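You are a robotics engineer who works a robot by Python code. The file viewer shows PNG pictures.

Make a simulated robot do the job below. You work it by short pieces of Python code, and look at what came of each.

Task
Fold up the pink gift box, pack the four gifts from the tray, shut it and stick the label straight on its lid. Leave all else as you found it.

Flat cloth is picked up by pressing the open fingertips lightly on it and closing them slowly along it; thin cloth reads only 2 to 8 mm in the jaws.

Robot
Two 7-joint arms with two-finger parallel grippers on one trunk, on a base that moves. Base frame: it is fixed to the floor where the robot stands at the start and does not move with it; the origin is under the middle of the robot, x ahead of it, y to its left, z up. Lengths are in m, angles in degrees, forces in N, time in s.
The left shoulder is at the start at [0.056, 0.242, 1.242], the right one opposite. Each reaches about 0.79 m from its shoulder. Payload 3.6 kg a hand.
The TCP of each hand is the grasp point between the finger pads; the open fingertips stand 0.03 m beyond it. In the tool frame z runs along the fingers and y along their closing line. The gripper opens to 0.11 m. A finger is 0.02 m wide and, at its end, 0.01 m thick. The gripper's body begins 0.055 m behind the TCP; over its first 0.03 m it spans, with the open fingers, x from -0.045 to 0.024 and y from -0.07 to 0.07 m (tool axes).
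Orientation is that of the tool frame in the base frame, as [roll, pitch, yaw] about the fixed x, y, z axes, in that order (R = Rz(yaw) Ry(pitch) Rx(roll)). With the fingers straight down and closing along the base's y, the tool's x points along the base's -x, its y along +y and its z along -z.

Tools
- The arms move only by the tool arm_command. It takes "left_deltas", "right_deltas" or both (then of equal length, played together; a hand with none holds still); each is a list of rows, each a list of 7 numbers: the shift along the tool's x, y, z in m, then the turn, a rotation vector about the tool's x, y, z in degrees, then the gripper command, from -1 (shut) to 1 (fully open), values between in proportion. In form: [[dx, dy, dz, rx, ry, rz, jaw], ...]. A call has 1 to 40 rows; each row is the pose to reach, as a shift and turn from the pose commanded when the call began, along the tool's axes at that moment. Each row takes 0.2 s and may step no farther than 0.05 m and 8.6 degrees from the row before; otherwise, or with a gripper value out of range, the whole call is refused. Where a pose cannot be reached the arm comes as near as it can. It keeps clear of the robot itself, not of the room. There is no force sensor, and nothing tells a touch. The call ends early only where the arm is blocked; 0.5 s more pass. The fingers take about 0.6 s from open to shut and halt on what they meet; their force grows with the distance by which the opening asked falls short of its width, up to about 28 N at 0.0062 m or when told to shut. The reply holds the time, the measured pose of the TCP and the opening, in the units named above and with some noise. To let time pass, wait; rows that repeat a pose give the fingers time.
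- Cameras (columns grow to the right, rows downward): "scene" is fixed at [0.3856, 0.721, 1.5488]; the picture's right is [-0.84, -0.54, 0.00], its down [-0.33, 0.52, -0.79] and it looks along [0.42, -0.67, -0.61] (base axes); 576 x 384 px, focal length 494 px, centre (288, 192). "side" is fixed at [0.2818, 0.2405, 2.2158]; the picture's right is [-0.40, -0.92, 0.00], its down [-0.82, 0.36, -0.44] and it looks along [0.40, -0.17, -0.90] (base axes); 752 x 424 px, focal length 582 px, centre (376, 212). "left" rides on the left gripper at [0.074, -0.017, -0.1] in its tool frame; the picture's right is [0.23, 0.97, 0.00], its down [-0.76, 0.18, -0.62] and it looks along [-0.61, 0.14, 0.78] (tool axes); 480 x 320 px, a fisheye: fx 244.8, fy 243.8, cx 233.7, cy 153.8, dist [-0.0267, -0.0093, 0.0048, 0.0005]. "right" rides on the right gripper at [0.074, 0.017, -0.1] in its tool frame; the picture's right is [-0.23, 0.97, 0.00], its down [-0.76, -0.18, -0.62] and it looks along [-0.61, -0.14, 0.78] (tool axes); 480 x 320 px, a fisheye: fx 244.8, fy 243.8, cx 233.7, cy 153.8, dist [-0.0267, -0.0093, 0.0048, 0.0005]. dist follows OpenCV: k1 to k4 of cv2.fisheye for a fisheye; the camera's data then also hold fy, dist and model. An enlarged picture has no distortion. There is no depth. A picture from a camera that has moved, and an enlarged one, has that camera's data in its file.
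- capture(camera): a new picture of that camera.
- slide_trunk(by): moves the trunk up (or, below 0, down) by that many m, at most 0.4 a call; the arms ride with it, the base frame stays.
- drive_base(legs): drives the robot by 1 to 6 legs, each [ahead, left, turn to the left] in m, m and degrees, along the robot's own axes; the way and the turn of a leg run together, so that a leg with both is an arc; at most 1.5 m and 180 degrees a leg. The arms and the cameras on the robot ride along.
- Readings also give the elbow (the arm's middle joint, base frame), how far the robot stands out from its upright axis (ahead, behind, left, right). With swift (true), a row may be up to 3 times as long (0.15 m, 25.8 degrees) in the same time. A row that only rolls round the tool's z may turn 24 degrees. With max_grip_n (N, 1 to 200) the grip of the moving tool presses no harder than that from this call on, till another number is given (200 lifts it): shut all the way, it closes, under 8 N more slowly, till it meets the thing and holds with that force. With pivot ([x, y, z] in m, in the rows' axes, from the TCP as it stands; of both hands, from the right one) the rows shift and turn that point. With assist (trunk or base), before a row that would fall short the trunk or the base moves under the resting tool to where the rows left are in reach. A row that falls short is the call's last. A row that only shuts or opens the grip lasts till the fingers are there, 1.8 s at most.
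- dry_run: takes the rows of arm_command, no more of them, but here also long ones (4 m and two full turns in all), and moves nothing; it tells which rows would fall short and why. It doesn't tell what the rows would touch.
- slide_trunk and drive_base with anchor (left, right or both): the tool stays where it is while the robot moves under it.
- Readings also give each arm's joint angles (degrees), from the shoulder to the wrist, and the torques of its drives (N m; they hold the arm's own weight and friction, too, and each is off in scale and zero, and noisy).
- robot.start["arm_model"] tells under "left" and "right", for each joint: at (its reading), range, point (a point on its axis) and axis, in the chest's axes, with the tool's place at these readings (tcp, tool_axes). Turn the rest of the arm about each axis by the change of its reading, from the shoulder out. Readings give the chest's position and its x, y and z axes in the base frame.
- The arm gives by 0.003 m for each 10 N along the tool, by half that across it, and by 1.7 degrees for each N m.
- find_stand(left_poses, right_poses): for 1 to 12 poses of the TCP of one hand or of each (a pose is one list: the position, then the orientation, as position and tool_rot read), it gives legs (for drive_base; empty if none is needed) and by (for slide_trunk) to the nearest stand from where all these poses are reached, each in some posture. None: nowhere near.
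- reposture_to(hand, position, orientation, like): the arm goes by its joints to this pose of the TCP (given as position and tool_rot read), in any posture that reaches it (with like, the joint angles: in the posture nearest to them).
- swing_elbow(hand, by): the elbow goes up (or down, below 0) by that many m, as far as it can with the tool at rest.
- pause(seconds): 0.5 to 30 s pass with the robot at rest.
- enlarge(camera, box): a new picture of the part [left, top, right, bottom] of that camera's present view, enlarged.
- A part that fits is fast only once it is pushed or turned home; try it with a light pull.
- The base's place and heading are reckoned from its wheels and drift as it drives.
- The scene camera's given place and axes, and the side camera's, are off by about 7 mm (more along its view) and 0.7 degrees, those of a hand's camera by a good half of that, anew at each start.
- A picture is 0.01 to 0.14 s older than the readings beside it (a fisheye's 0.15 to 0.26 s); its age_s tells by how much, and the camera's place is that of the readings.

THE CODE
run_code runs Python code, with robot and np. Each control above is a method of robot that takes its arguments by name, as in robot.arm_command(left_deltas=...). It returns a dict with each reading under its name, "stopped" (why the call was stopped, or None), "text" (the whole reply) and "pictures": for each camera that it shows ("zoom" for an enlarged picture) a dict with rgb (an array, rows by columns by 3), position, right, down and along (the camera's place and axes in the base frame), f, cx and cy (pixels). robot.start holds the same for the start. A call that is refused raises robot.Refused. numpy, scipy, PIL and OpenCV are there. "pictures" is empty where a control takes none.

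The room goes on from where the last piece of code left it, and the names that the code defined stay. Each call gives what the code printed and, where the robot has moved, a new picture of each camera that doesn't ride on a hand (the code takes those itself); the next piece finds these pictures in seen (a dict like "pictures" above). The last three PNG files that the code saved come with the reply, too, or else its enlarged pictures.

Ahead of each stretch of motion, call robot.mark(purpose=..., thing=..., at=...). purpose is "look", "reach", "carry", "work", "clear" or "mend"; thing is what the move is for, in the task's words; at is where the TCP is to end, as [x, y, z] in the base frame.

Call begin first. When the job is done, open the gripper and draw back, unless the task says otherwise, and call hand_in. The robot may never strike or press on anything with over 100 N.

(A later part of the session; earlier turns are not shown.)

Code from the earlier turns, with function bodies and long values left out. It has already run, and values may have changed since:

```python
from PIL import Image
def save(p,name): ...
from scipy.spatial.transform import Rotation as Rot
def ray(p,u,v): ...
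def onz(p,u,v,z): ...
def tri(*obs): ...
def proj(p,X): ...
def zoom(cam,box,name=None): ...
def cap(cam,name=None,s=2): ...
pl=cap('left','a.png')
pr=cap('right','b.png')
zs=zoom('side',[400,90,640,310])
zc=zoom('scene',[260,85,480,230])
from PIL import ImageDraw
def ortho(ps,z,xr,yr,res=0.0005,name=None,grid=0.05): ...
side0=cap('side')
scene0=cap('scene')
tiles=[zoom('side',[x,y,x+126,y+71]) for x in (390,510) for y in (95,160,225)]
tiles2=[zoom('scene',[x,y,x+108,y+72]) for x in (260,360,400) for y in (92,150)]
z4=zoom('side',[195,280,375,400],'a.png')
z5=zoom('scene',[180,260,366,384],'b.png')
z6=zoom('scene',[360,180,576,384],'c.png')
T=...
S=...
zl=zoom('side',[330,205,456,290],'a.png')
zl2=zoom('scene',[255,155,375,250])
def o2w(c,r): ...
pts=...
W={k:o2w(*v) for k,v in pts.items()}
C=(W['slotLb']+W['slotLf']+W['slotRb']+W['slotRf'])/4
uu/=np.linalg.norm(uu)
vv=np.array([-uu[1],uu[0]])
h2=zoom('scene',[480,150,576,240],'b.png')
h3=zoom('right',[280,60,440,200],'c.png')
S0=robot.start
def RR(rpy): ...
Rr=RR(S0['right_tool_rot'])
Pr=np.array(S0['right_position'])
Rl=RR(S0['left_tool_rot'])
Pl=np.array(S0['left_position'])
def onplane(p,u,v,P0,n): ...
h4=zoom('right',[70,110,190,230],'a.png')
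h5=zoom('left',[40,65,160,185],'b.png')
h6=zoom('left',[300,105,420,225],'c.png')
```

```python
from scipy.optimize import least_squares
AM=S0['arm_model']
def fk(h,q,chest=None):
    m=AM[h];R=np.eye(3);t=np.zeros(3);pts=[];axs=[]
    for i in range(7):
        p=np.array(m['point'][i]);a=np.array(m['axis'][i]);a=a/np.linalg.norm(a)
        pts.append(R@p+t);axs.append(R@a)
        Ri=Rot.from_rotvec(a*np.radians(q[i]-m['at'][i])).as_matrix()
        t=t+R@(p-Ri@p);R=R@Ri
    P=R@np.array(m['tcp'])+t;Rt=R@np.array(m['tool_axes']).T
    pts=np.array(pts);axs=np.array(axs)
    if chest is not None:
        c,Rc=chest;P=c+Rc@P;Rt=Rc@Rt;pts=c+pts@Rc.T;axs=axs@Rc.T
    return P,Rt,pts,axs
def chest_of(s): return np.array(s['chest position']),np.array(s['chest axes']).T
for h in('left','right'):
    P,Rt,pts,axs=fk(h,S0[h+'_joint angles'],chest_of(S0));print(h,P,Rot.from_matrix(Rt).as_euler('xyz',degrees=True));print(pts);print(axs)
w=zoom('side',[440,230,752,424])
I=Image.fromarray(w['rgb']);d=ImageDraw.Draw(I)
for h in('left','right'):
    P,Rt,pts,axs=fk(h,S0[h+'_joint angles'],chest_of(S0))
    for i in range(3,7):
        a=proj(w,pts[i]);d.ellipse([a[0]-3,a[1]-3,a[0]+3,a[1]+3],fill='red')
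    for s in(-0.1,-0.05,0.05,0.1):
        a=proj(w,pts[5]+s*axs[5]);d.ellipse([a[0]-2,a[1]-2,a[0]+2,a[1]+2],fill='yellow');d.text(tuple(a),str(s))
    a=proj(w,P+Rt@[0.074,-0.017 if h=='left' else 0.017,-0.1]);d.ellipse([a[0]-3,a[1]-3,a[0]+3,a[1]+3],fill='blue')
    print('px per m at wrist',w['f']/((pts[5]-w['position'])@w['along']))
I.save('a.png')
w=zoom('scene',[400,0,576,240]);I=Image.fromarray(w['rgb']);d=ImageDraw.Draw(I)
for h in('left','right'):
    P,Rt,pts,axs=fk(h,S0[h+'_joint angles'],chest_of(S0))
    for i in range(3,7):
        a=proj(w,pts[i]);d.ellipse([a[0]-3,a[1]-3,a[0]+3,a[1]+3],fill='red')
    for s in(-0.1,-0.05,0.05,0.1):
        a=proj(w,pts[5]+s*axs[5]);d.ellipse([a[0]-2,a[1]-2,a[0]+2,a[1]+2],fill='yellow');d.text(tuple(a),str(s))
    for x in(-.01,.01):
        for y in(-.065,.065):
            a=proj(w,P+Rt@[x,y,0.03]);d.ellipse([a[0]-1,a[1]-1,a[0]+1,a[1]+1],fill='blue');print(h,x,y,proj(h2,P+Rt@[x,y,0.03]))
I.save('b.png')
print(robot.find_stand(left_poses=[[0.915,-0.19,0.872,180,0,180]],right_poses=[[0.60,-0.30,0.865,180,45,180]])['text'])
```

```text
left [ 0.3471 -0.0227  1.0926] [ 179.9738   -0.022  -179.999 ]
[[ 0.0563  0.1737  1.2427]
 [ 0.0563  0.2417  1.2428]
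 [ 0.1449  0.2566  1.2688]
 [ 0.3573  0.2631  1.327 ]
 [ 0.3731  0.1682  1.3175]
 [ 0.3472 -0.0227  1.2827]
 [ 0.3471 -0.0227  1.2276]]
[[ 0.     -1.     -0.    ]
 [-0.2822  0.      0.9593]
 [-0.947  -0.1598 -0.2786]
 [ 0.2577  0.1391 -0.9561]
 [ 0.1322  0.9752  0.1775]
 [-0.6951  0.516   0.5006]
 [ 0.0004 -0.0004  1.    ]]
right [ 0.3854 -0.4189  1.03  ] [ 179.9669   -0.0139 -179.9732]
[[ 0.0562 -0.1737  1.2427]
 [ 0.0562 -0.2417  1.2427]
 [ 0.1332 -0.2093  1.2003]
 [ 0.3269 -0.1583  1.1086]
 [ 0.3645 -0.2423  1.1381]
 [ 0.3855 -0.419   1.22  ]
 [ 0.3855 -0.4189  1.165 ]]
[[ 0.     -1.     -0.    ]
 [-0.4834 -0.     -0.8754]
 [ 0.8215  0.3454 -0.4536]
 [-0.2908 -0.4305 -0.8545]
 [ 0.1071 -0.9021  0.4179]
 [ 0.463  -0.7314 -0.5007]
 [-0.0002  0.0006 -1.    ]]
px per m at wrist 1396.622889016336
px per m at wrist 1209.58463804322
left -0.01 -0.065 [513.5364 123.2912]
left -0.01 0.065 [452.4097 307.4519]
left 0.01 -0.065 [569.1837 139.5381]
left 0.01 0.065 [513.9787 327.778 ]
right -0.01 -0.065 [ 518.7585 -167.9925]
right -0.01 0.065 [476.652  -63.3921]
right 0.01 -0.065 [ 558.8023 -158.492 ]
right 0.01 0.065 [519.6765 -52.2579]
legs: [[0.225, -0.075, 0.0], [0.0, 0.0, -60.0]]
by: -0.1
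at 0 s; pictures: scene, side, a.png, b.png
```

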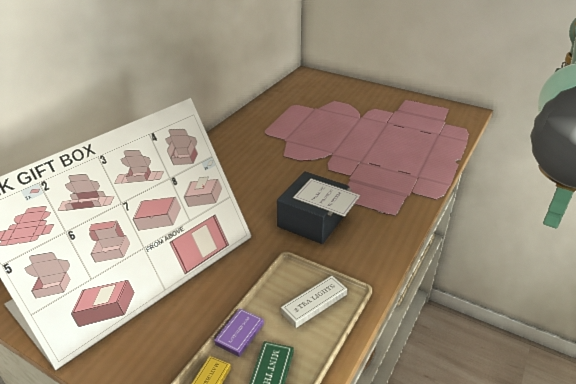

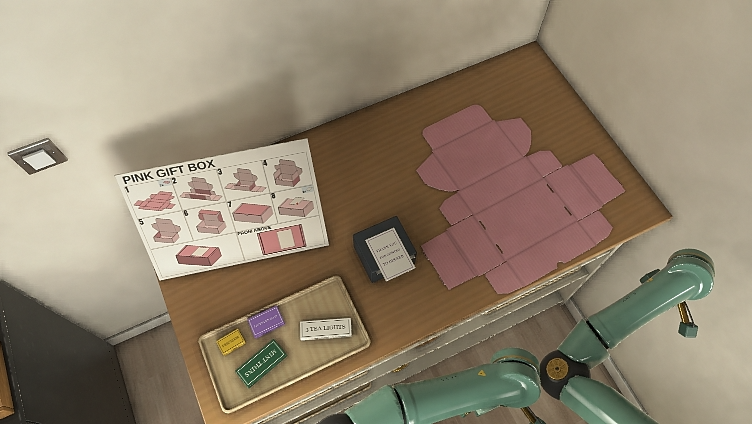

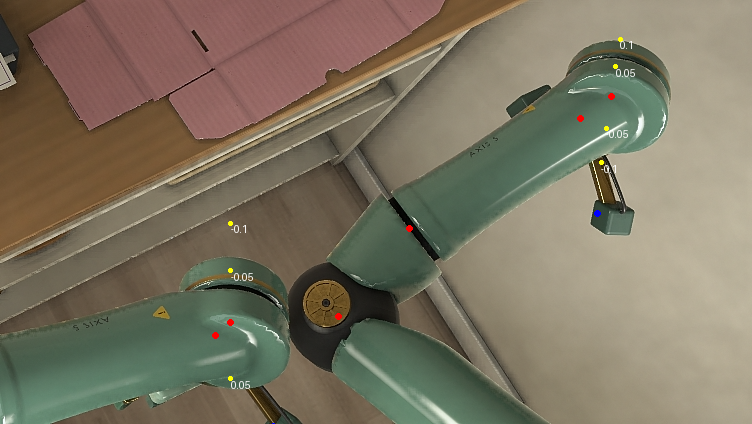

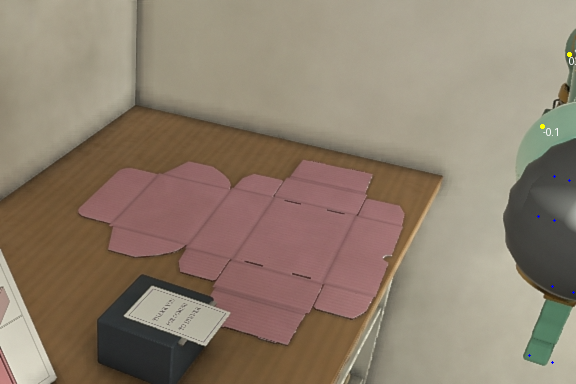

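```python
def Rz(a): return Rot.from_euler('z',a,degrees=True).as_matrix()
def Rx(a): return Rot.from_euler('x',a,degrees=True).as_matrix()
def Ry(a): return Rot.from_euler('y',a,degrees=True).as_matrix()
DOWN=np.diag([-1.,1,-1])
def ori(yaw=0,fwd=0,left=0,spin=0):
    # fingers down, spun about themselves, tipped to point ahead (fwd) and to the left (left), then yawed
    return Rz(yaw)@Rx(left)@Ry(-fwd)@Rz(spin)@DOWN
def chest_at(x,y,hd,dz=0):
    c,Rc=chest_of(S0); return np.array([x,y,0])+Rz(hd)@(c+[0,0,dz]),Rz(hd)@Rc
def swivel(h,pts):
    s,e,w=pts[1],pts[3],pts[5];n=(w-s)/np.linalg.norm(w-s)
    dn=np.array([0,0,-1.]);dn-=n*(dn@n);dn/=np.linalg.norm(dn);out=np.cross(n,dn)*(1 if h=='left' else -1)
    v=e-s;return np.degrees(np.arctan2(v@out,v@dn))
def ik(h,P,R,chest,sw,q0):
    rg=np.array(AM[h]['range'])
    def f(q):
        p,Rt,pts,_=fk(h,q,chest)
        return np.r_[(p-P)*1000,np.degrees(Rot.from_matrix(Rt@R.T).as_rotvec())*3,(swivel(h,pts)-sw)*0.05]
    r=least_squares(f,np.clip(q0,rg[:,0]+1,rg[:,1]-1),bounds=(rg[:,0],rg[:,1]))
    return r.x,np.linalg.norm(r.fun[:6])
def allik(h,P,R,chest,sw,n=14):
    rng=np.random.default_rng(0);out=[]
    rg=np.array(AM[h]['range'])
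    for k in range(n):
        q0=np.array([50,30,0,80,0,0,0.]);q0[4:]=rng.uniform(-150,150,3)
        q,e=ik(h,np.array(P),R,chest,sw,q0)
        if e<1 and not any(np.abs(q-o).max()<8 for o in out): out.append(q)
    return sorted(out,key=lambda q:q[5])
for h in('left','right'): print(h,swivel(h,fk(h,S0[h+'_joint angles'],chest_of(S0))[2]))
ch=chest_at(0.2,-0.2,-20)
tests=[('right',[0.68,-0.37,0.87],ori(5,30)),('right',[0.59,-0.3,0.87],ori(0,45)),('right',[0.61,-0.42,0.9],ori(0,0)),('right',[0.55,-0.53,0.86],ori(0,50)),('right',[0.61,-0.4,0.87],ori(0,0,25)),
('left',[0.86,-0.15,0.87],ori(10,10,0,90)),('left',[0.86,-0.15,0.87],ori(10,10,0,-90)),('left',[0.58,-0.17,1.07],ori(10,0,0,-90)),('left',[0.61,-0.19,0.9],ori(0,0)),('left',[0.61,-0.21,0.87],ori(0,0,-25)),('left',[0.55,-0.07,0.86],ori(0,50)),('left',[0.66,0.2,0.87],ori(70,0))]
for h,P,R in tests:
    print(h,P)
    for q in allik(h,P,R,ch,50): print('   ',np.round(q),np.round(fk(h,q,ch)[2][3],2))
```

```text
left 106.03655484495621
right -58.87023980497004
right [0.68, -0.37, 0.87]
    [ 49.  13. -66.  89.  50. -87.  65.] [ 0.36 -0.56  1.02]
    [  67.   16.  -91.   89. -164.   74. -143.] [ 0.4  -0.59  1.09]
    [ 33.   2. -44.  89. 162.  95. 172.] [ 0.33 -0.49  0.98]
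right [0.59, -0.3, 0.87]
    [ 42.  15. -84. 108.  25. -94.  98.] [ 0.33 -0.56  1.  ]
    [ -1. -11. -38. 108. 135.  76. 172.] [ 0.18 -0.37  0.94]
    [  42.   15.  -84.  108.  148.   94. -139.] [ 0.33 -0.56  1.  ]
right [0.61, -0.42, 0.9]
    [  53.   15.  -59.   90.   94. -129.   85.] [ 0.37 -0.58  1.05]
    [ 46.  10. -49.  90. 164. 140. 158.] [ 0.36 -0.55  1.02]
right [0.55, -0.53, 0.86]
    [  6.  39. -34. 118.  23. -56.  47.] [ 0.13 -0.63  0.99]
    [  32.   53.  -68.  118.  164.   54. -130.] [ 0.18 -0.7   1.06]
right [0.61, -0.4, 0.87]
    [  48.   20.  -55.   84.   98. -102.   60.] [ 0.35 -0.6   1.03]
    [  61.   25.  -76.   84. -124.   84. -172.] [ 0.37 -0.63  1.08]
    [  45.   17.  -49.   84. -152.  107.  172.] [ 0.34 -0.58  1.02]
    [ 32.  -1. -21.  84. 164. 135. 140.] [ 0.33 -0.49  0.98]
left [0.86, -0.15, 0.87]
    [  54.   20.  -38.   59.   65. -106.  172.] [0.59 0.01 1.06]
    [ 90. -23. 121.  59. -88. -57. 101.] [ 0.58 -0.19  1.2 ]
    [  60.   25.  -55.   59. -164.   98.  -65.] [0.61 0.03 1.09]
    [ 50.  14. -24.  59. 164. 110. -84.] [ 0.58 -0.01  1.04]
left [0.86, -0.15, 0.87]
    [  57.   23.  -45.   59.   70. -103.   -6.] [0.6  0.02 1.07]
    [  60.   25.  -55.   59. -164.   98.  115.] [0.61 0.03 1.09]
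    [ 50.  14. -24.  59. 164. 110.  96.] [ 0.58 -0.01  1.04]
left [0.58, -0.17, 1.07]
    [  66.   37.  -53.  131.  157. -164.   99.] [0.62 0.08 1.13]
    [  68.   38.  -56.  131. -164.  157.  137.] [0.62 0.09 1.14]
left [0.61, -0.19, 0.9]
    [  39.   31.  -52.  115.  100. -138.  133.] [0.54 0.08 1.02]
    [  53.   37.  -68.  115. -164.  120. -132.] [0.58 0.1  1.07]
    [  35.   28.  -46.  115.  164.  146. -162.] [0.53 0.07 1.  ]
left [0.61, -0.21, 0.87]
    [ 25.  37. -42. 116.  78. -94.  98.] [0.49 0.13 1.  ]
    [  25.   37.  -42.  116. -159.   94. -138.] [0.49 0.13 1.  ]
    [  8.   4.  -9. 116. 159. 130. 172.] [0.38 0.01 0.93]
left [0.55, -0.07, 0.86]
    [   6.   51.  -69.  136.    4. -113.  133.] [0.42 0.22 1.03]
    [   6.   51.  -69.  136.  110.  113. -121.] [0.42 0.22 1.03]
left [0.66, 0.2, 0.87]
    [ -10.   41.   28.  103.   91. -128.  125.] [0.37 0.22 1.02]
    [ 120.   96. -147.  103.   98.  -69.  121.] [0.44 0.3  1.21]
    [ -53.  139.  -28.  103.   28.   13. -172.] [0.6  0.14 1.34]
    [ 120.   96. -147.  103. -120.   69.  -98.] [0.44 0.3  1.21]
    [  -5.   34.   32.  103.  164.  138. -161.] [0.38 0.19 0.99]
    [  4.  23.  39. 103. 135. 155. 172.] [0.4  0.13 0.96]
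at 0 s; pictures: none, as the robot has not moved
```

```python
from scipy.spatial.transform import Slerp
ST=dict(S0); CMD={}; JAW={'left':1.0,'right':1.0}
def meas(h,s=None):
    s=s or ST; return np.array(s[h+'_position'],float),RR(s[h+'_tool_rot'])
def upd(r):
    for k,v in r.items():
        if k not in('pictures',): ST[k]=v
    if r.get('stopped'): print('STOPPED:',r['stopped'])
    return r
def sync(h=None):
    for k in ([h] if h else ['left','right']): CMD[k]=meas(k)
sync()
def eul(R): return [float(a) for a in Rot.from_matrix(R).as_euler('xyz',degrees=True)]
def rep(hs=('left','right')):
    for h in hs:
        P,R=meas(h);Pc,Rc=CMD[h]
        print(h,'P',P,'err mm',np.round((P-Pc)*1000,1),'rot err',np.round(np.degrees(Rot.from_matrix(R@Rc.T).as_rotvec()),1),'open',ST[h+'_opening'],'\n    q',np.round(ST[h+'_joint angles']),'elb',ST[h+'_elbow'],'tq',ST[h+'_joint torques'])
def jaw(w): return float(np.clip(w/0.11*2-1,-1,1))
def torows(h,poses):
    P0,R0=CMD[h]
    return [[float(a) for a in np.r_[R0.T@(np.array(P)-P0),np.degrees(Rot.from_matrix(R0.T@R).as_rotvec()),j]] for P,R,j in poses]
def play(left=None,right=None,dry=False,**kw):
    seq={h:list(s) for h,s in(('left',left),('right',right)) if s}
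    n=max(len(s) for s in seq.values())
    for h in seq: seq[h]+= [seq[h][-1]]*(n-len(seq[h]))
    if dry:
        st=max(1,int(np.ceil(n/40)));idx=list(range(n-1,-1,-st))[::-1]
        r=robot.dry_run(**{h+'_deltas':torows(h,[s[i] for i in idx]) for h,s in seq.items()});print(r['text']);return r
    k=int(np.ceil(n/40));m=int(np.ceil(n/k))
    for i in range(0,n,m):
        r=upd(robot.arm_command(**{h+'_deltas':torows(h,s[i:i+m]) for h,s in seq.items()},**kw))
        for h,s in seq.items():
            P,R,j=s[i:i+m][-1];CMD[h]=(np.array(P,float),R);JAW[h]=j
        if r.get('stopped'):
            print(r['text']);
            for h in seq: sync(h)
            return r
    return r
def path(h,wps,v=0.03,w=6.5,start=None,blend=0.03,n=None,ease=True):
    # wps: (P,R,jaw); corners are rounded; v m a row, w degrees a row
    if start is None: start=(CMD[h][0],CMD[h][1],JAW[h])
    W=[start]
    for p in wps:
        p=list(p)+[None]*(3-len(p))
        W.append(tuple(W[-1][i] if p[i] is None else p[i] for i in range(3)))
    Ps=np.array([np.array(p[0],float) for p in W]);Rs=Rot.from_matrix(np.array([p[1] for p in W]));Js=np.array([p[2] for p in W])
    L=[max(np.linalg.norm(Ps[i+1]-Ps[i])/v,np.degrees((Rs[i+1]*Rs[i].inv()).magnitude())/w,abs(Js[i+1]-Js[i])/0.8,1e-3) for i in range(len(W)-1)]
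    T=np.r_[0,np.cumsum(L)];sl=Slerp(T,Rs)
    N=n or max(1,int(np.ceil(T[-1]+(1.5 if ease else 0))))
    if ease and N>2:
        sp=np.ones(N);sp[0]=0.55;sp[-1]=0.35
        if N>3: sp[-2]=0.75
    else: sp=np.ones(N)
    ts=np.cumsum(sp)/sp.sum()*T[-1];out=[];b=blend/v
    for t in ts:
        t=min(t,T[-1]);hw=min(b,t,T[-1]-t);tt=np.clip(t+np.linspace(-hw,hw,9),0,T[-1])
        P=np.array([np.interp(tt,T,Ps[:,k]).mean() for k in range(3)])
        out.append((P,sl(tt).mean().as_matrix(),float(np.clip(np.interp(t,T,Js),-1,1))))
    return out
ch0=chest_of(S0)
PL=[0.38,0.28,1.06];RL=ori(25,0,0,-60)
PRt=[0.47,0.0,1.0];RRt=ori(26,35)
qL,e=ik('left',np.array(PL),RL,ch0,55,[50,30,-50,100,90,-120,60]);print(qL,e)
qR,e=ik('right',np.array(PRt),RRt,ch0,45,[50,15,-66,90,50,-87,65]);print(qR,e)
for h,q1 in(('left',qL),('right',qR)):
    q0=np.array(S0[h+'_joint angles'])
    for t in np.linspace(0,1,9):
        P,R,pts,_=fk(h,q0+(q1-q0)*t,ch0);print(h,round(t,2),P,R[:,2].round(2),pts[3].round(2),pts[5].round(2))
print(robot.capture(camera='side').keys())
```

```text
[  51.5882   52.953   -34.3637  125.7621  152.6043 -164.       96.593 ] 0.004408839479808859
[  50.4108   14.3897  -57.6663  112.9237   63.5836 -114.6448   79.9139] 5.956024678690895e-13
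left 0.0 [ 0.3471 -0.0227  1.0926] [-0.  0. -1.] [0.36 0.26 1.33] [ 0.35 -0.02  1.28]
left 0.12 [ 0.3443 -0.0044  1.0993] [-0.07 -0.04 -1.  ] [0.36 0.29 1.29] [0.36 0.   1.29]
left 0.25 [0.3481 0.0206 1.1029] [-0.11 -0.08 -0.99] [0.36 0.32 1.25] [0.37 0.04 1.29]
left 0.38 [0.3561 0.0519 1.1021] [-0.14 -0.11 -0.98] [0.35 0.35 1.22] [0.38 0.07 1.29]
left 0.5 [0.3656 0.0892 1.0967] [-0.14 -0.13 -0.98] [0.33 0.38 1.19] [0.39 0.11 1.28]
left 0.62 [0.3741 0.1317 1.0877] [-0.12 -0.13 -0.98] [0.31 0.41 1.16] [0.4  0.16 1.27]
left 0.75 [0.38   0.1785 1.0769] [-0.09 -0.12 -0.99] [0.28 0.43 1.14] [0.4  0.2  1.26]
left 0.88 [0.382  0.2284 1.0668] [-0.05 -0.07 -1.  ] [0.25 0.46 1.13] [0.39 0.24 1.26]
left 1.0 [0.38 0.28 1.06] [-0. -0. -1.] [0.22 0.48 1.12] [0.38 0.28 1.25]
right 0.0 [ 0.3854 -0.4189  1.03  ] [-0.  0. -1.] [ 0.33 -0.16  1.11] [ 0.39 -0.42  1.22]
right 0.12 [ 0.3459 -0.5019  1.127 ] [-0.26 -0.55 -0.79] [ 0.33 -0.18  1.1 ] [ 0.4  -0.4   1.28]
right 0.25 [ 0.3425 -0.5331  1.2829] [-0.33 -0.92 -0.2 ] [ 0.33 -0.19  1.1 ] [ 0.41 -0.36  1.32]
right 0.38 [ 0.3774 -0.4646  1.4433] [-0.19 -0.84  0.51] [ 0.33 -0.21  1.09] [ 0.41 -0.3   1.35]
right 0.5 [ 0.4347 -0.3022  1.5304] [ 0.09 -0.31  0.95] [ 0.32 -0.23  1.08] [ 0.42 -0.24  1.35]
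right 0.62 [ 0.4872 -0.1091  1.493 ] [0.36 0.38 0.85] [ 0.32 -0.24  1.07] [ 0.42 -0.18  1.33]
right 0.75 [0.511  0.0303 1.3432] [0.51 0.81 0.28] [ 0.31 -0.26  1.06] [ 0.41 -0.12  1.29]
right 0.88 [0.5002 0.063  1.1512] [ 0.53  0.74 -0.41] [ 0.3  -0.28  1.05] [ 0.4  -0.08  1.23]
right 1.0 [0.47 0.   1.  ] [ 0.52  0.25 -0.82] [ 0.28 -0.3   1.03] [ 0.37 -0.05  1.16]
dict_keys(['stopped', 'text', 'taken', 'pictures'])
at 0 s; pictures: none, as the robot has not moved
```

```python
from scipy.optimize import minimize
q0=np.array(S0['right_joint angles'])
PRt=[0.47,-0.02,0.98];RRt=ori(26,42)
qR,e=ik('right',np.array(PRt),RRt,ch0,35,[50,15,-66,90,50,-87,65]);print(qR,e)
rg=np.array(AM['right']['range'])
def evalp(qm,show=False):
    c=0
    for a,b in((q0,qm),(qm,qR)):
        F=[fk('right',a+(b-a)*t,ch0) for t in np.linspace(0,1,7)]
        P=np.array([f[0] for f in F]);c+=np.linalg.norm(np.diff(P,axis=0),axis=1).sum()
        c+=0.1*sum(Rot.from_matrix(F[i][1]@F[i+1][1].T).magnitude() for i in range(6))
        n=(P[-1]-P[0]);n/=np.linalg.norm(n);dev=np.linalg.norm(np.cross(P-P[0],n),axis=1).max()
        c+=10*max(0,dev-0.13)+10*max(0,min(P[0,2],P[-1,2])-0.02-P[:,2].min())
        for f in F:
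            for X in(f[2][3],f[2][5],(f[2][3]+f[2][5])/2):
                c+=5*max(0,0.25-np.hypot(X[0],X[1]))+5*max(0,-0.52-X[1])
            c+=5*max(0,0.97-f[0][2])+5*max(0,-0.5-f[0][1])
            if show: print(f[0],f[1][:,2].round(2),f[2][3].round(2),f[2][5].round(2))
        c+=0.0003*np.abs(b-a).sum()
    return c
best=None
for s in([0,20,0,110,55,-10,55],[10,30,-30,110,55,-10,55]):
    r=minimize(evalp,np.array(s,float),method='Powell',bounds=[(l+8,u-8) if i!=5 else(-40,-12) for i,(l,u) in enumerate(rg)],options=dict(maxfev=1200,xtol=0.5))
    print(r.fun,r.x)
    if best is None or r.fun<best.fun: best=r
evalp(best.x,True)
```

```text
[  37.0117   15.1777  -49.7481  117.1281   47.373  -105.2227   65.9702] 3.9912649742445916e-12
code15:24: OptimizeWarning: Initial guess is not within the specified bounds
  r=minimize(evalp,np.array(s,float),method='Powell',bounds=[(l+8,u-8) if i!=5 else(-40,-12) for i,(l,u) in enumerate(rg)],options=dict(maxfev=1200,xtol=0.5))
2.299725107374181 [-10.6435   2.1933   5.3541 116.4174  59.0885 -12.2017  32.252 ]
2.4934516957477575 [ 10.3797  -3.5369   3.8243  89.6283 155.8028 -12.2059  32.3847]
[ 0.3854 -0.4189  1.03  ] [-0.  0. -1.] [ 0.33 -0.16  1.11] [ 0.39 -0.42  1.22]
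[ 0.3062 -0.4913  1.0388] [-0.41 -0.42 -0.81] [ 0.3  -0.18  1.05] [ 0.38 -0.41  1.19]
[ 0.2805 -0.5447  1.0979] [-0.54 -0.78 -0.32] [ 0.25 -0.19  1.  ] [ 0.38 -0.4   1.16]
[ 0.3235 -0.5517  1.16  ] [-0.29 -0.93  0.23] [ 0.2  -0.21  0.96] [ 0.38 -0.37  1.12]
[ 0.4099 -0.4986  1.1705] [ 0.24 -0.8   0.55] [ 0.13 -0.23  0.94] [ 0.36 -0.35  1.07]
[ 0.4806 -0.3931  1.1011] [ 0.78 -0.42  0.47] [ 0.07 -0.24  0.93] [ 0.33 -0.31  1.01]
[ 0.4727 -0.2629  0.97  ] [0.99 0.08 0.06] [-0.   -0.26  0.94] [ 0.28 -0.28  0.96]
[ 0.4727 -0.2629  0.97  ] [0.99 0.08 0.06] [-0.   -0.26  0.94] [ 0.28 -0.28  0.96]
[ 0.4964 -0.1645  0.9924] [0.92 0.39 0.01] [ 0.04 -0.26  0.93] [ 0.32 -0.24  0.99]
[ 0.4959 -0.0833  1.004 ] [ 0.79  0.61 -0.11] [ 0.08 -0.27  0.93] [ 0.35 -0.2   1.02]
[ 0.4831 -0.0273  1.0028] [ 0.65  0.71 -0.29] [ 0.12 -0.28  0.94] [ 0.36 -0.16  1.06]
[0.4698 0.0003 0.9925] [ 0.55  0.67 -0.49] [ 0.16 -0.29  0.95] [ 0.36 -0.13  1.09]
[0.4644 0.0008 0.9816] [ 0.54  0.53 -0.66] [ 0.2  -0.29  0.97] [ 0.36 -0.1   1.11]
[ 0.47 -0.02  0.98] [ 0.6   0.29 -0.74] [ 0.23 -0.3   0.99] [ 0.36 -0.08  1.12]
at 0 s; pictures: none, as the robot has not moved
```

```python
PL=[0.44,0.27,1.03];RL=ori(35,12,0,-90)
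qL,e=ik('left',np.array(PL),RL,ch0,58,[50,50,-40,120,130,-150,90]);print(qL,e)
robot.mark(purpose='reach',thing='pink gift box',at=PL)
r=upd(robot.reposture_to(hand='left',position=PL,orientation=eul(RL),like=[float(a) for a in qL]));print(r['text'])
CMD['left']=(np.array(PL),RL)
robot.mark(purpose='reach',thing='pink gift box',at=PRt)
try:
    r=upd(robot.reposture_to(hand='right',position=PRt,orientation=eul(RRt),like=[float(a) for a in qR]));print(r['text'])
    CMD['right']=(np.array(PRt),RRt)
except robot.Refused as e: print('refused',e)
rep()
```

```text
[  52.1636   45.6611  -40.579   119.676   123.3519 -155.5491   62.1657] 3.246316434361728e-13
time_s: 2.6
left_position: [0.4412, 0.2695, 1.0301]
left_tool_rot: [168.2, 0.2, 125.1]
left_opening: 0.11
left_joint angles: [55.8, 48.4, -45.5, 119.7, 119.4, -147.1, 57.4]
left_joint torques: [14.41, 3.37, 4.93, 2.25, -0.13, -0.38, 0.1]
left_elbow: [0.2415, 0.461, 1.1143]
right_position: [0.3858, -0.4189, 1.0285]
right_tool_rot: [180.0, -0.1, -179.9]
right_opening: 0.1102
right_joint angles: [66.7, -20.2, 62.6, 114.4, 45.5, 153.2, 32.4]
right_joint torques: [16.15, 0.5, -6.26, 1.37, -0.15, -0.3, 0.05]
right_elbow: [0.3279, -0.1571, 1.1078]
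trunk travel left (down, up): [-0.357, 0.406]
robot x, y, heading: [0.0033, 0.0023, 0.2]
stands out: [0.503, 0.276, 0.537, 0.489]
chest position: [0.0368, 0.0001, 1.2449]
chest axes: [[0.9948, 0.0001, -0.1014], [-0.0001, 1.0, 0.0], [0.1014, 0.0001, 0.9948]]
time_s: 8.0
left_position: [0.4412, 0.2693, 1.0302]
left_tool_rot: [168.2, 0.2, 125.1]
left_opening: 0.11
left_joint angles: [56.0, 48.5, -45.6, 119.8, 119.6, -147.2, 57.6]
left_joint torques: [13.5, 4.25, 5.1, 2.52, -0.21, -0.39, -0.04]
left_elbow: [0.2415, 0.461, 1.1143]
right_position: [0.4698, -0.0193, 0.9778]
right_tool_rot: [-180.0, 42.2, -153.9]
right_opening: 0.1102
right_joint angles: [40.4, 17.7, -53.6, 117.3, 48.6, -103.7, 69.6]
right_joint torques: [14.14, -2.33, 4.54, 2.85, -0.16, -0.14, 0.06]
right_elbow: [0.2458, -0.3137, 1.0018]
trunk travel left (down, up): [-0.357, 0.406]
robot x, y, heading: [0.0033, 0.0023, 0.2]
stands out: [0.523, 0.276, 0.538, 0.383]
chest position: [0.0371, 0.0001, 1.244]
chest axes: [[0.9948, 0.0, -0.1021], [0.0, 1.0, -0.0001], [0.1021, 0.0001, 0.9948]]
left P [0.4412 0.2693 1.0302] err mm [ 1.2 -0.7  0.2] rot err [-0.3  0.   0.1] open 0.11 
    q [  56.   48.  -46.  120.  120. -147.   58.] elb [0.2415, 0.461, 1.1143] tq [13.5, 4.25, 5.1, 2.52, -0.21, -0.39, -0.04]
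right P [ 0.4698 -0.0193  0.9778] err mm [-0.2  0.7 -2.2] rot err [ 0.1 -0.2  0.1] open 0.1102 
    q [  40.   18.  -54.  117.   49. -104.   70.] elb [0.2458, -0.3137, 1.0018] tq [14.14, -2.33, 4.54, 2.85, -0.16, -0.14, 0.06]
at 8 s; pictures: scene, side
```

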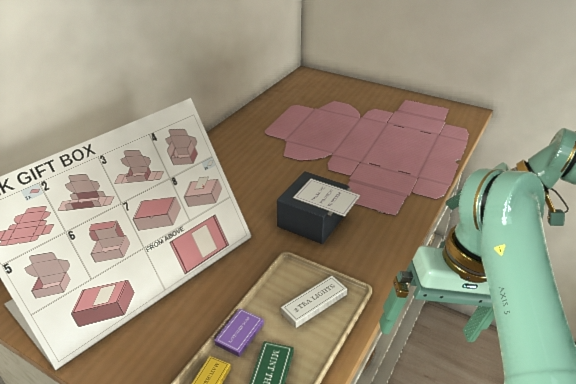

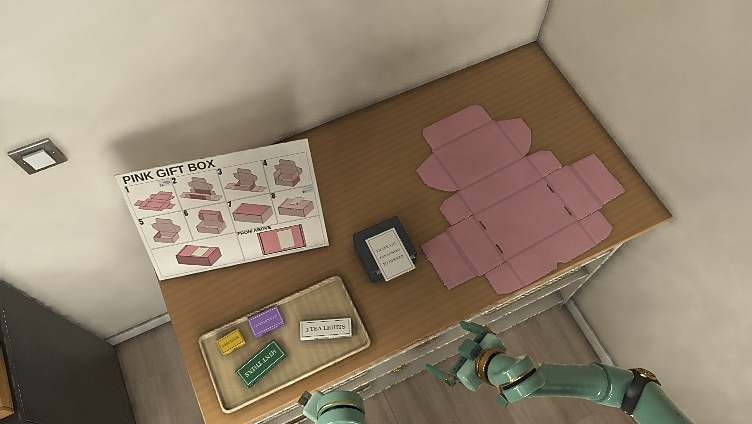

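```python
S1=dict(ST)
cl1=cap('left','a.png');cr1=cap('right','b.png')
f1=zoom('side',[410,305,536,400],'c.png')
P,R=meas('right')
for x in(-.01,.01):
    for y in(-.055,.055): print(x,y,proj(f1,P+R@[x,y,0.03]))
```

```text
-0.01 -0.055 [305.521   85.1605]
-0.01 0.055 [166.6551 258.3455]
0.01 -0.055 [326.1795 111.4706]
0.01 0.055 [188.8012 284.331 ]
at 8 s; pictures: a.png, b.png, c.png
```

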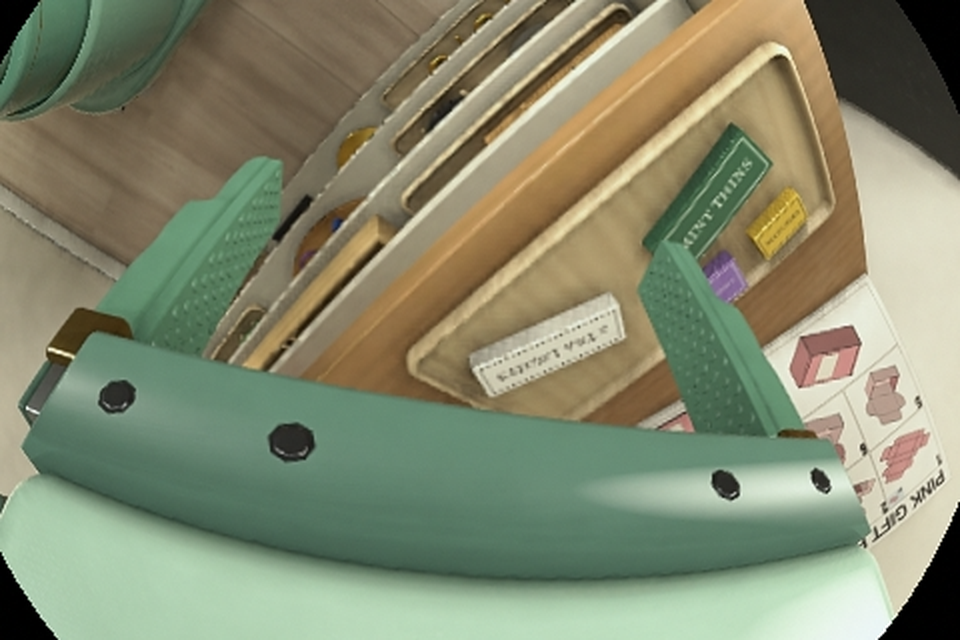

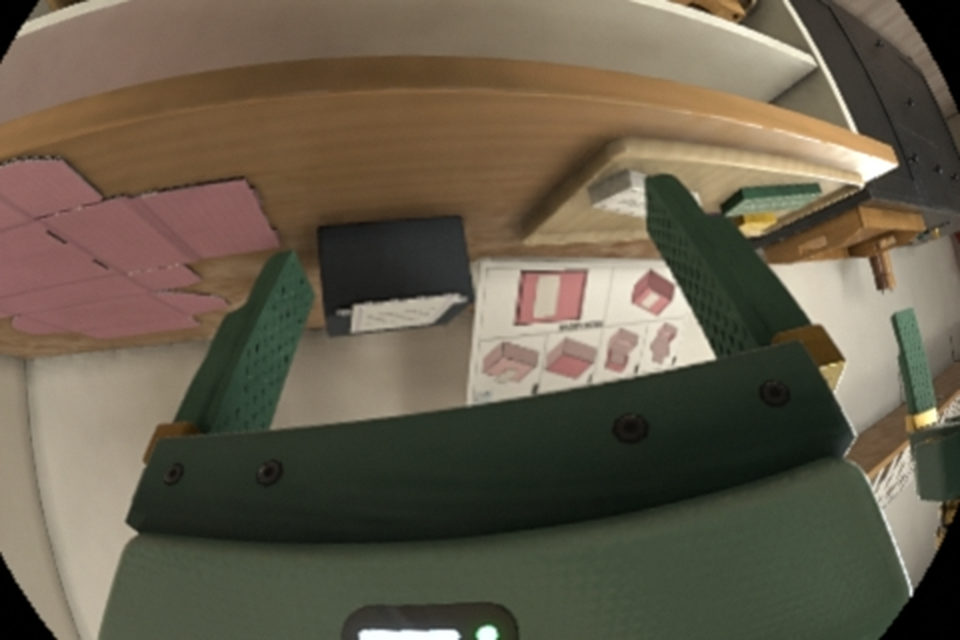

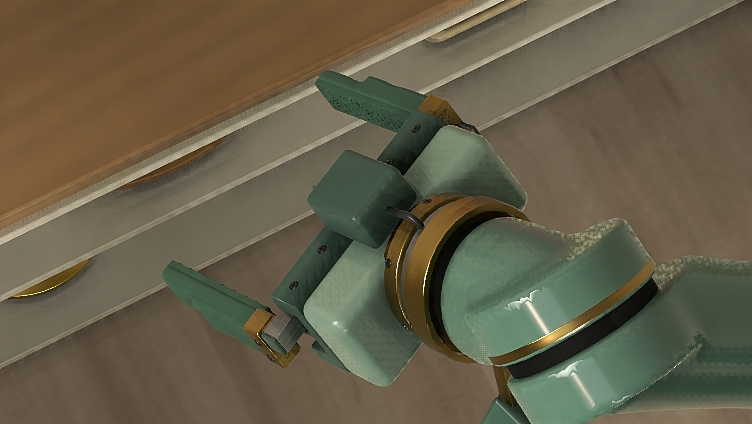

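```python
b1=zoom('left',[0,0,160,130],'a.png')
g1=zoom('left',[215,50,415,215],'b.png')
g2=zoom('right',[0,60,245,185],'c.png')
print(b1['rgb'].shape,g1['rgb'].shape,g2['rgb'].shape)
for q in[(80,112),(130,98),(180,50),(40,115)]:
    print([onz(cl1,q[0]/2,q[1]/2,z).round(2) for z in(0.05,0.3,0.6)])
```

```text
(480, 480, 3) (480, 480, 3) (480, 480, 3)
[array([ 0.02, -0.35,  0.05]), array([ 0.1, -0.2,  0.3]), array([ 0.2 , -0.01,  0.6 ])]
[array([ 0.13, -0.24,  0.05]), array([ 0.19, -0.11,  0.3 ]), array([0.25, 0.04, 0.6 ])]
[array([ 0.17, -0.07,  0.05]), array([0.22, 0.01, 0.3 ]), array([0.27, 0.12, 0.6 ])]
[array([-0.09, -0.42,  0.05]), array([ 0.02, -0.25,  0.3 ]), array([ 0.14, -0.05,  0.6 ])]
at 8 s; pictures: a.png, b.png, c.png
```

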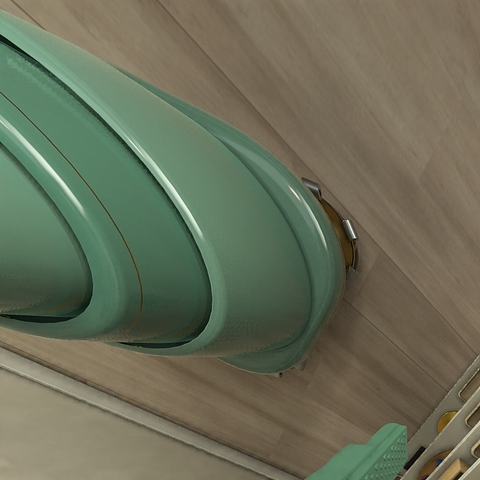

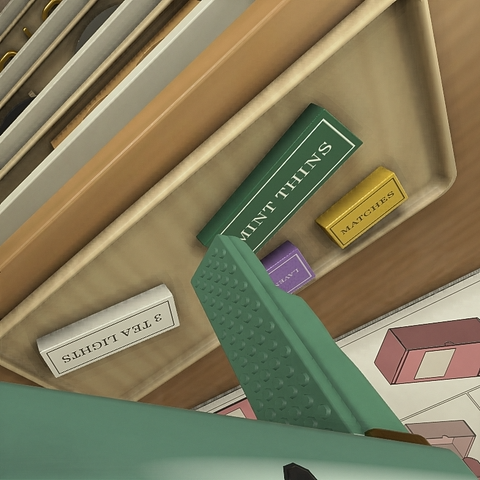

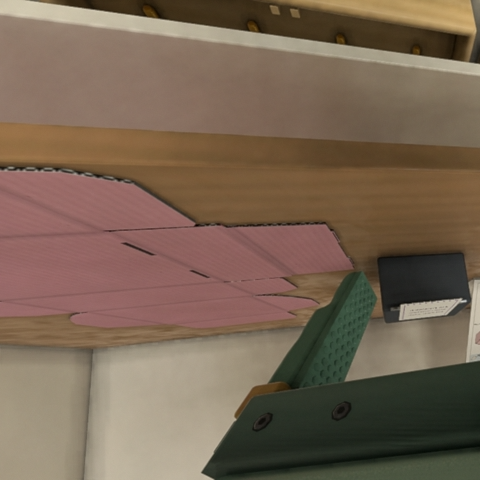

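```python
STAND=0
def tag(p,cam,s=None,stand=None):
    p['cam']=cam;p['stand']=STAND if stand is None else stand
    if cam in('left','right'): p['tool']=meas(cam,s)
    return p
for p,c in((zs,'side'),(zc,'scene'),(z4,'side'),(z5,'scene'),(zl,'side'),(zl2,'scene'),(f1,'side'),(h2,'scene'),(side0,'side'),(scene0,'scene')): tag(p,c)
for p in tiles: tag(p,'side')
for p in tiles2: tag(p,'scene')
for p,c in((h3,'right'),(h4,'right'),(h5,'left'),(h6,'left'),(pl,'left'),(pr,'right')): tag(p,c,S0)
for p,c in((g1,'left'),(g2,'right'),(cl1,'left'),(cr1,'right')): tag(p,c,S1)
_zoom,_cap=zoom,cap
def zoom(cam,box,name=None): return tag(_zoom(cam,box,name),cam)
def cap(cam,name=None,s=2): return tag(_cap(cam,name,s),cam)
f2=zoom('scene',[370,250,520,350],'a.png')
f3=zoom('right',[160,90,250,180],'b.png')
f4=zoom('right',[10,80,150,170],'c.png')
P,R=meas('left')
for x in(-.01,.01):
    for y in(-.055,.055): print(x,y,proj(f2,P+R@[x,y,0.03]))
```

```text
-0.01 -0.055 [363.3629 294.675 ]
-0.01 0.055 [ 72.3658 266.4389]
0.01 -0.055 [382.2735 342.1305]
0.01 0.055 [ 84.6569 314.5158]
at 8 s; pictures: a.png, b.png, c.png
```

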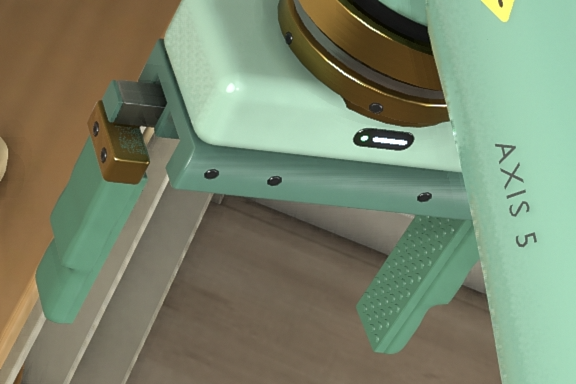

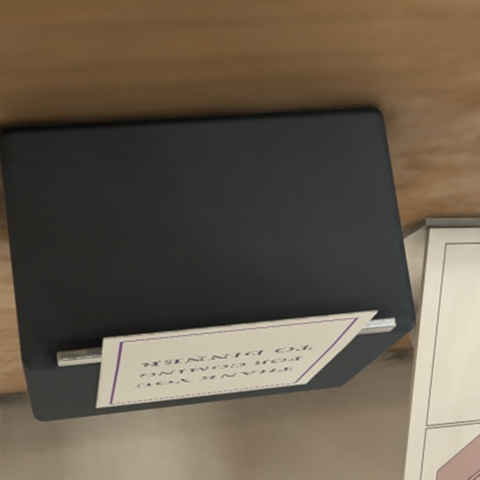

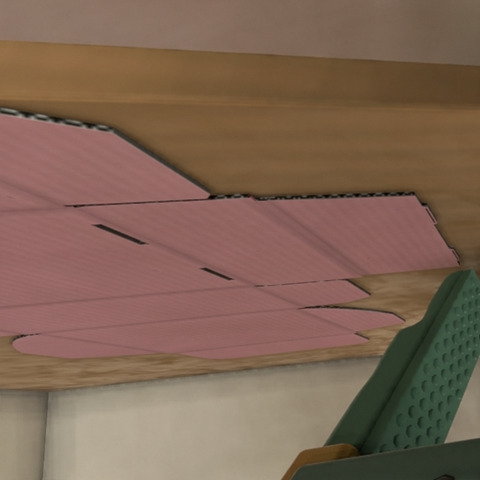

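```python
robot.mark(purpose='reach',thing='pink gift box',at=[0.635,-0.38,0.98])
# one arc: the way runs along the robot's own axes while it turns
def leg_to(x,y,hd):
    x0,y0,h0=ST['robot x, y, heading'];d=Rz(-h0)[:2,:2]@np.array([x-x0,y-y0]);th=np.radians(hd-h0)
    if abs(th)<1e-3: return [float(d[0]),float(d[1]),0.]
    A=np.array([[np.sin(th),-(1-np.cos(th))],[1-np.cos(th),np.sin(th)]])/th
    a=np.linalg.solve(A,d);return [float(a[0]),float(a[1]),float(hd-h0)]
lg=leg_to(0.2,-0.2,-20);print(lg)
r=upd(robot.drive_base(legs=[lg]));STAND=1;sync();print(r['text'])
cl2=cap('left','a.png');cr2=cap('right','b.png')
```

```text
[0.22974023975701247, -0.16632924505453464, -20.2]
time_s: 11.5
left_position: [0.703, -0.1007, 1.0308]
left_tool_rot: [168.2, 0.2, 105.0]
left_opening: 0.11
left_joint angles: [56.1, 48.4, -45.7, 119.9, 119.7, -147.1, 57.7]
left_joint torques: [13.72, 4.38, 4.59, 2.44, -0.16, -0.38, -0.02]
left_elbow: [0.5798, 0.15, 1.1139]
right_position: [0.6335, -0.3832, 0.9798]
right_tool_rot: [-180.0, 42.2, -174.0]
right_opening: 0.1102
right_joint angles: [40.4, 17.8, -53.5, 117.4, 48.7, -103.7, 69.5]
right_joint torques: [14.29, -2.07, 4.09, 3.34, -0.34, 0.01, 0.05]
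right_elbow: [0.3157, -0.579, 1.0026]
trunk travel left (down, up): [-0.357, 0.407]
robot x, y, heading: [0.1998, -0.201, -19.9]
stands out: [0.523, 0.305, 0.537, 0.383]
chest position: [0.2329, -0.2159, 1.2445]
chest axes: [[0.9347, -0.3404, -0.1022], [0.3422, 0.9396, 0.0001], [0.096, -0.0351, 0.9948]]
at 12 s; pictures: scene, side, a.png, b.png
```

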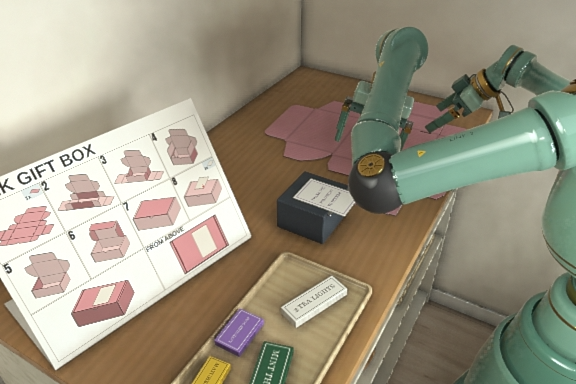

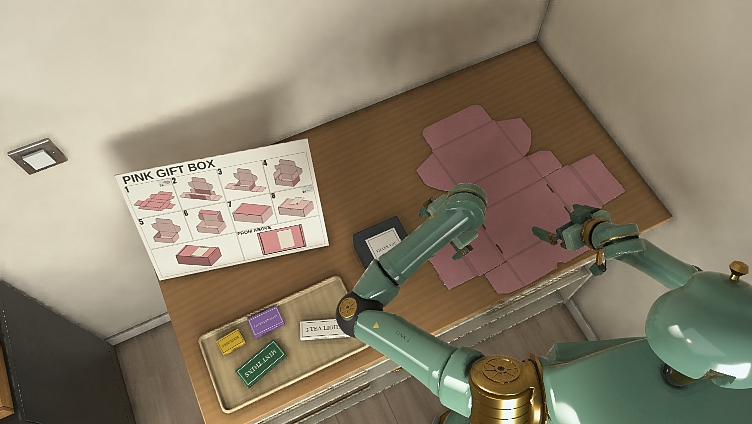

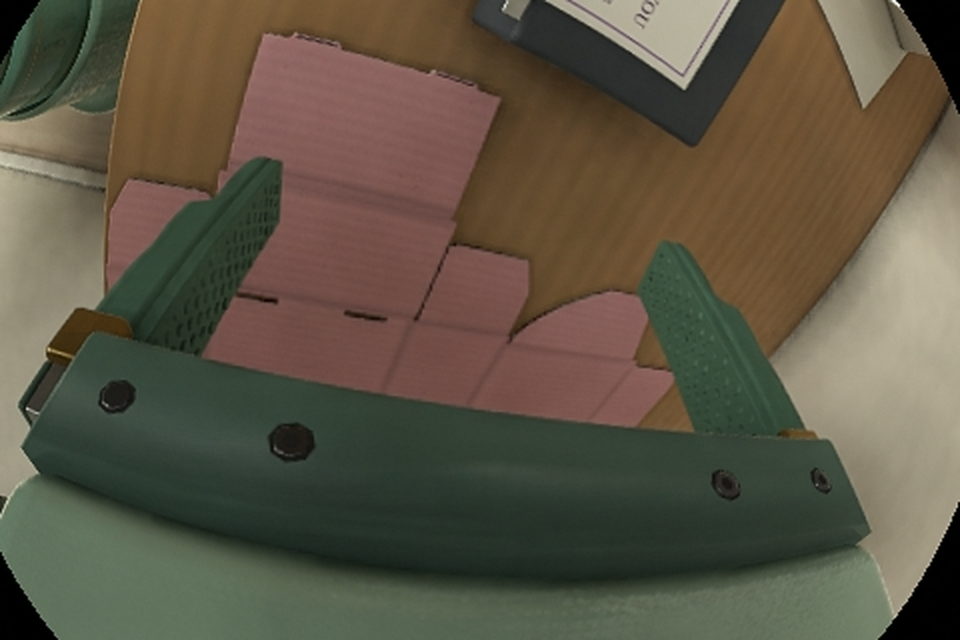

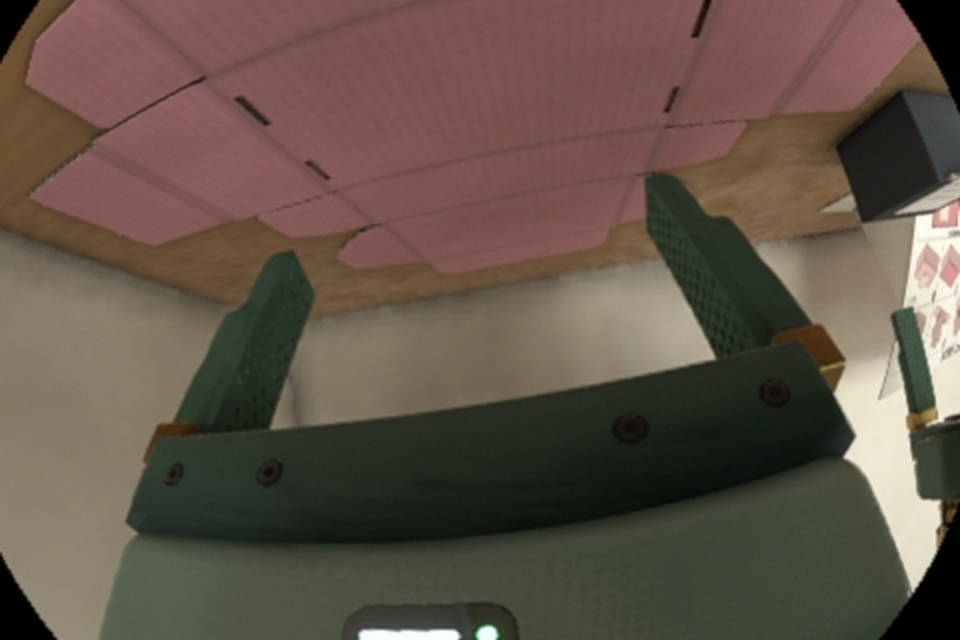

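```python
k1=zoom('left',[110,5,270,165],'a.png')
k2=zoom('left',[160,110,340,215],'b.png')
k3=zoom('right',[5,10,185,140],'c.png')
```

```text
at 12 s; pictures: a.png, b.png, c.png
```

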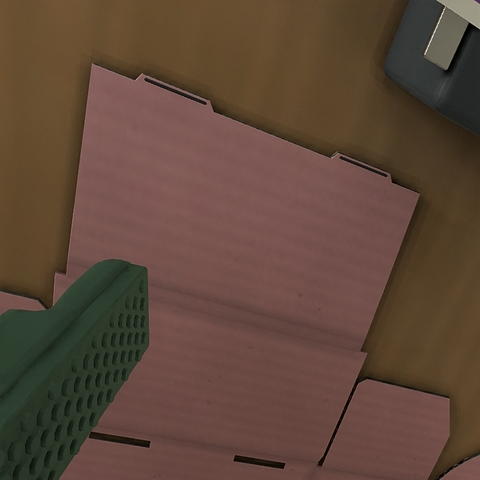

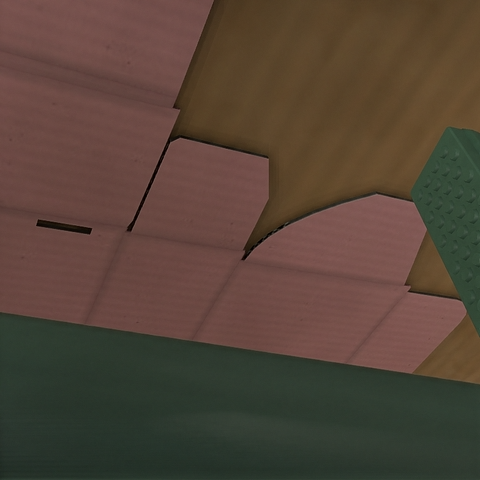

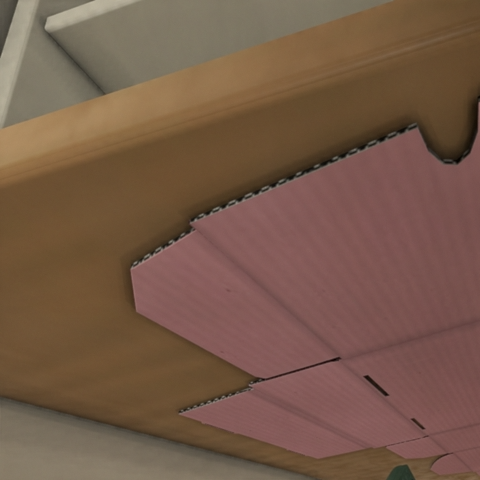

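```python
k4=zoom('right',[300,0,440,110],'a.png')
k5=zoom('side',[505,185,631,256],'b.png')
k6=zoom('scene',[400,75,496,139],'c.png')
P,R=meas('right')
for x in(-.01,.01):
    for y in(-.055,.055): print(x,y,proj(k5,P+R@[x,y,0.03]),proj(k6,P+R@[x,y,0.03]))
```

```text
-0.01 -0.055 [387.7871 127.3768] [233.3038 170.9924]
-0.01 0.055 [165.6617 250.2496] [170.0363 287.5321]
0.01 -0.055 [400.5507 170.7612] [262.5342 206.9264]
0.01 0.055 [179.6833 293.8038] [201.3707 325.5601]
at 12 s; pictures: a.png, b.png, c.png
```

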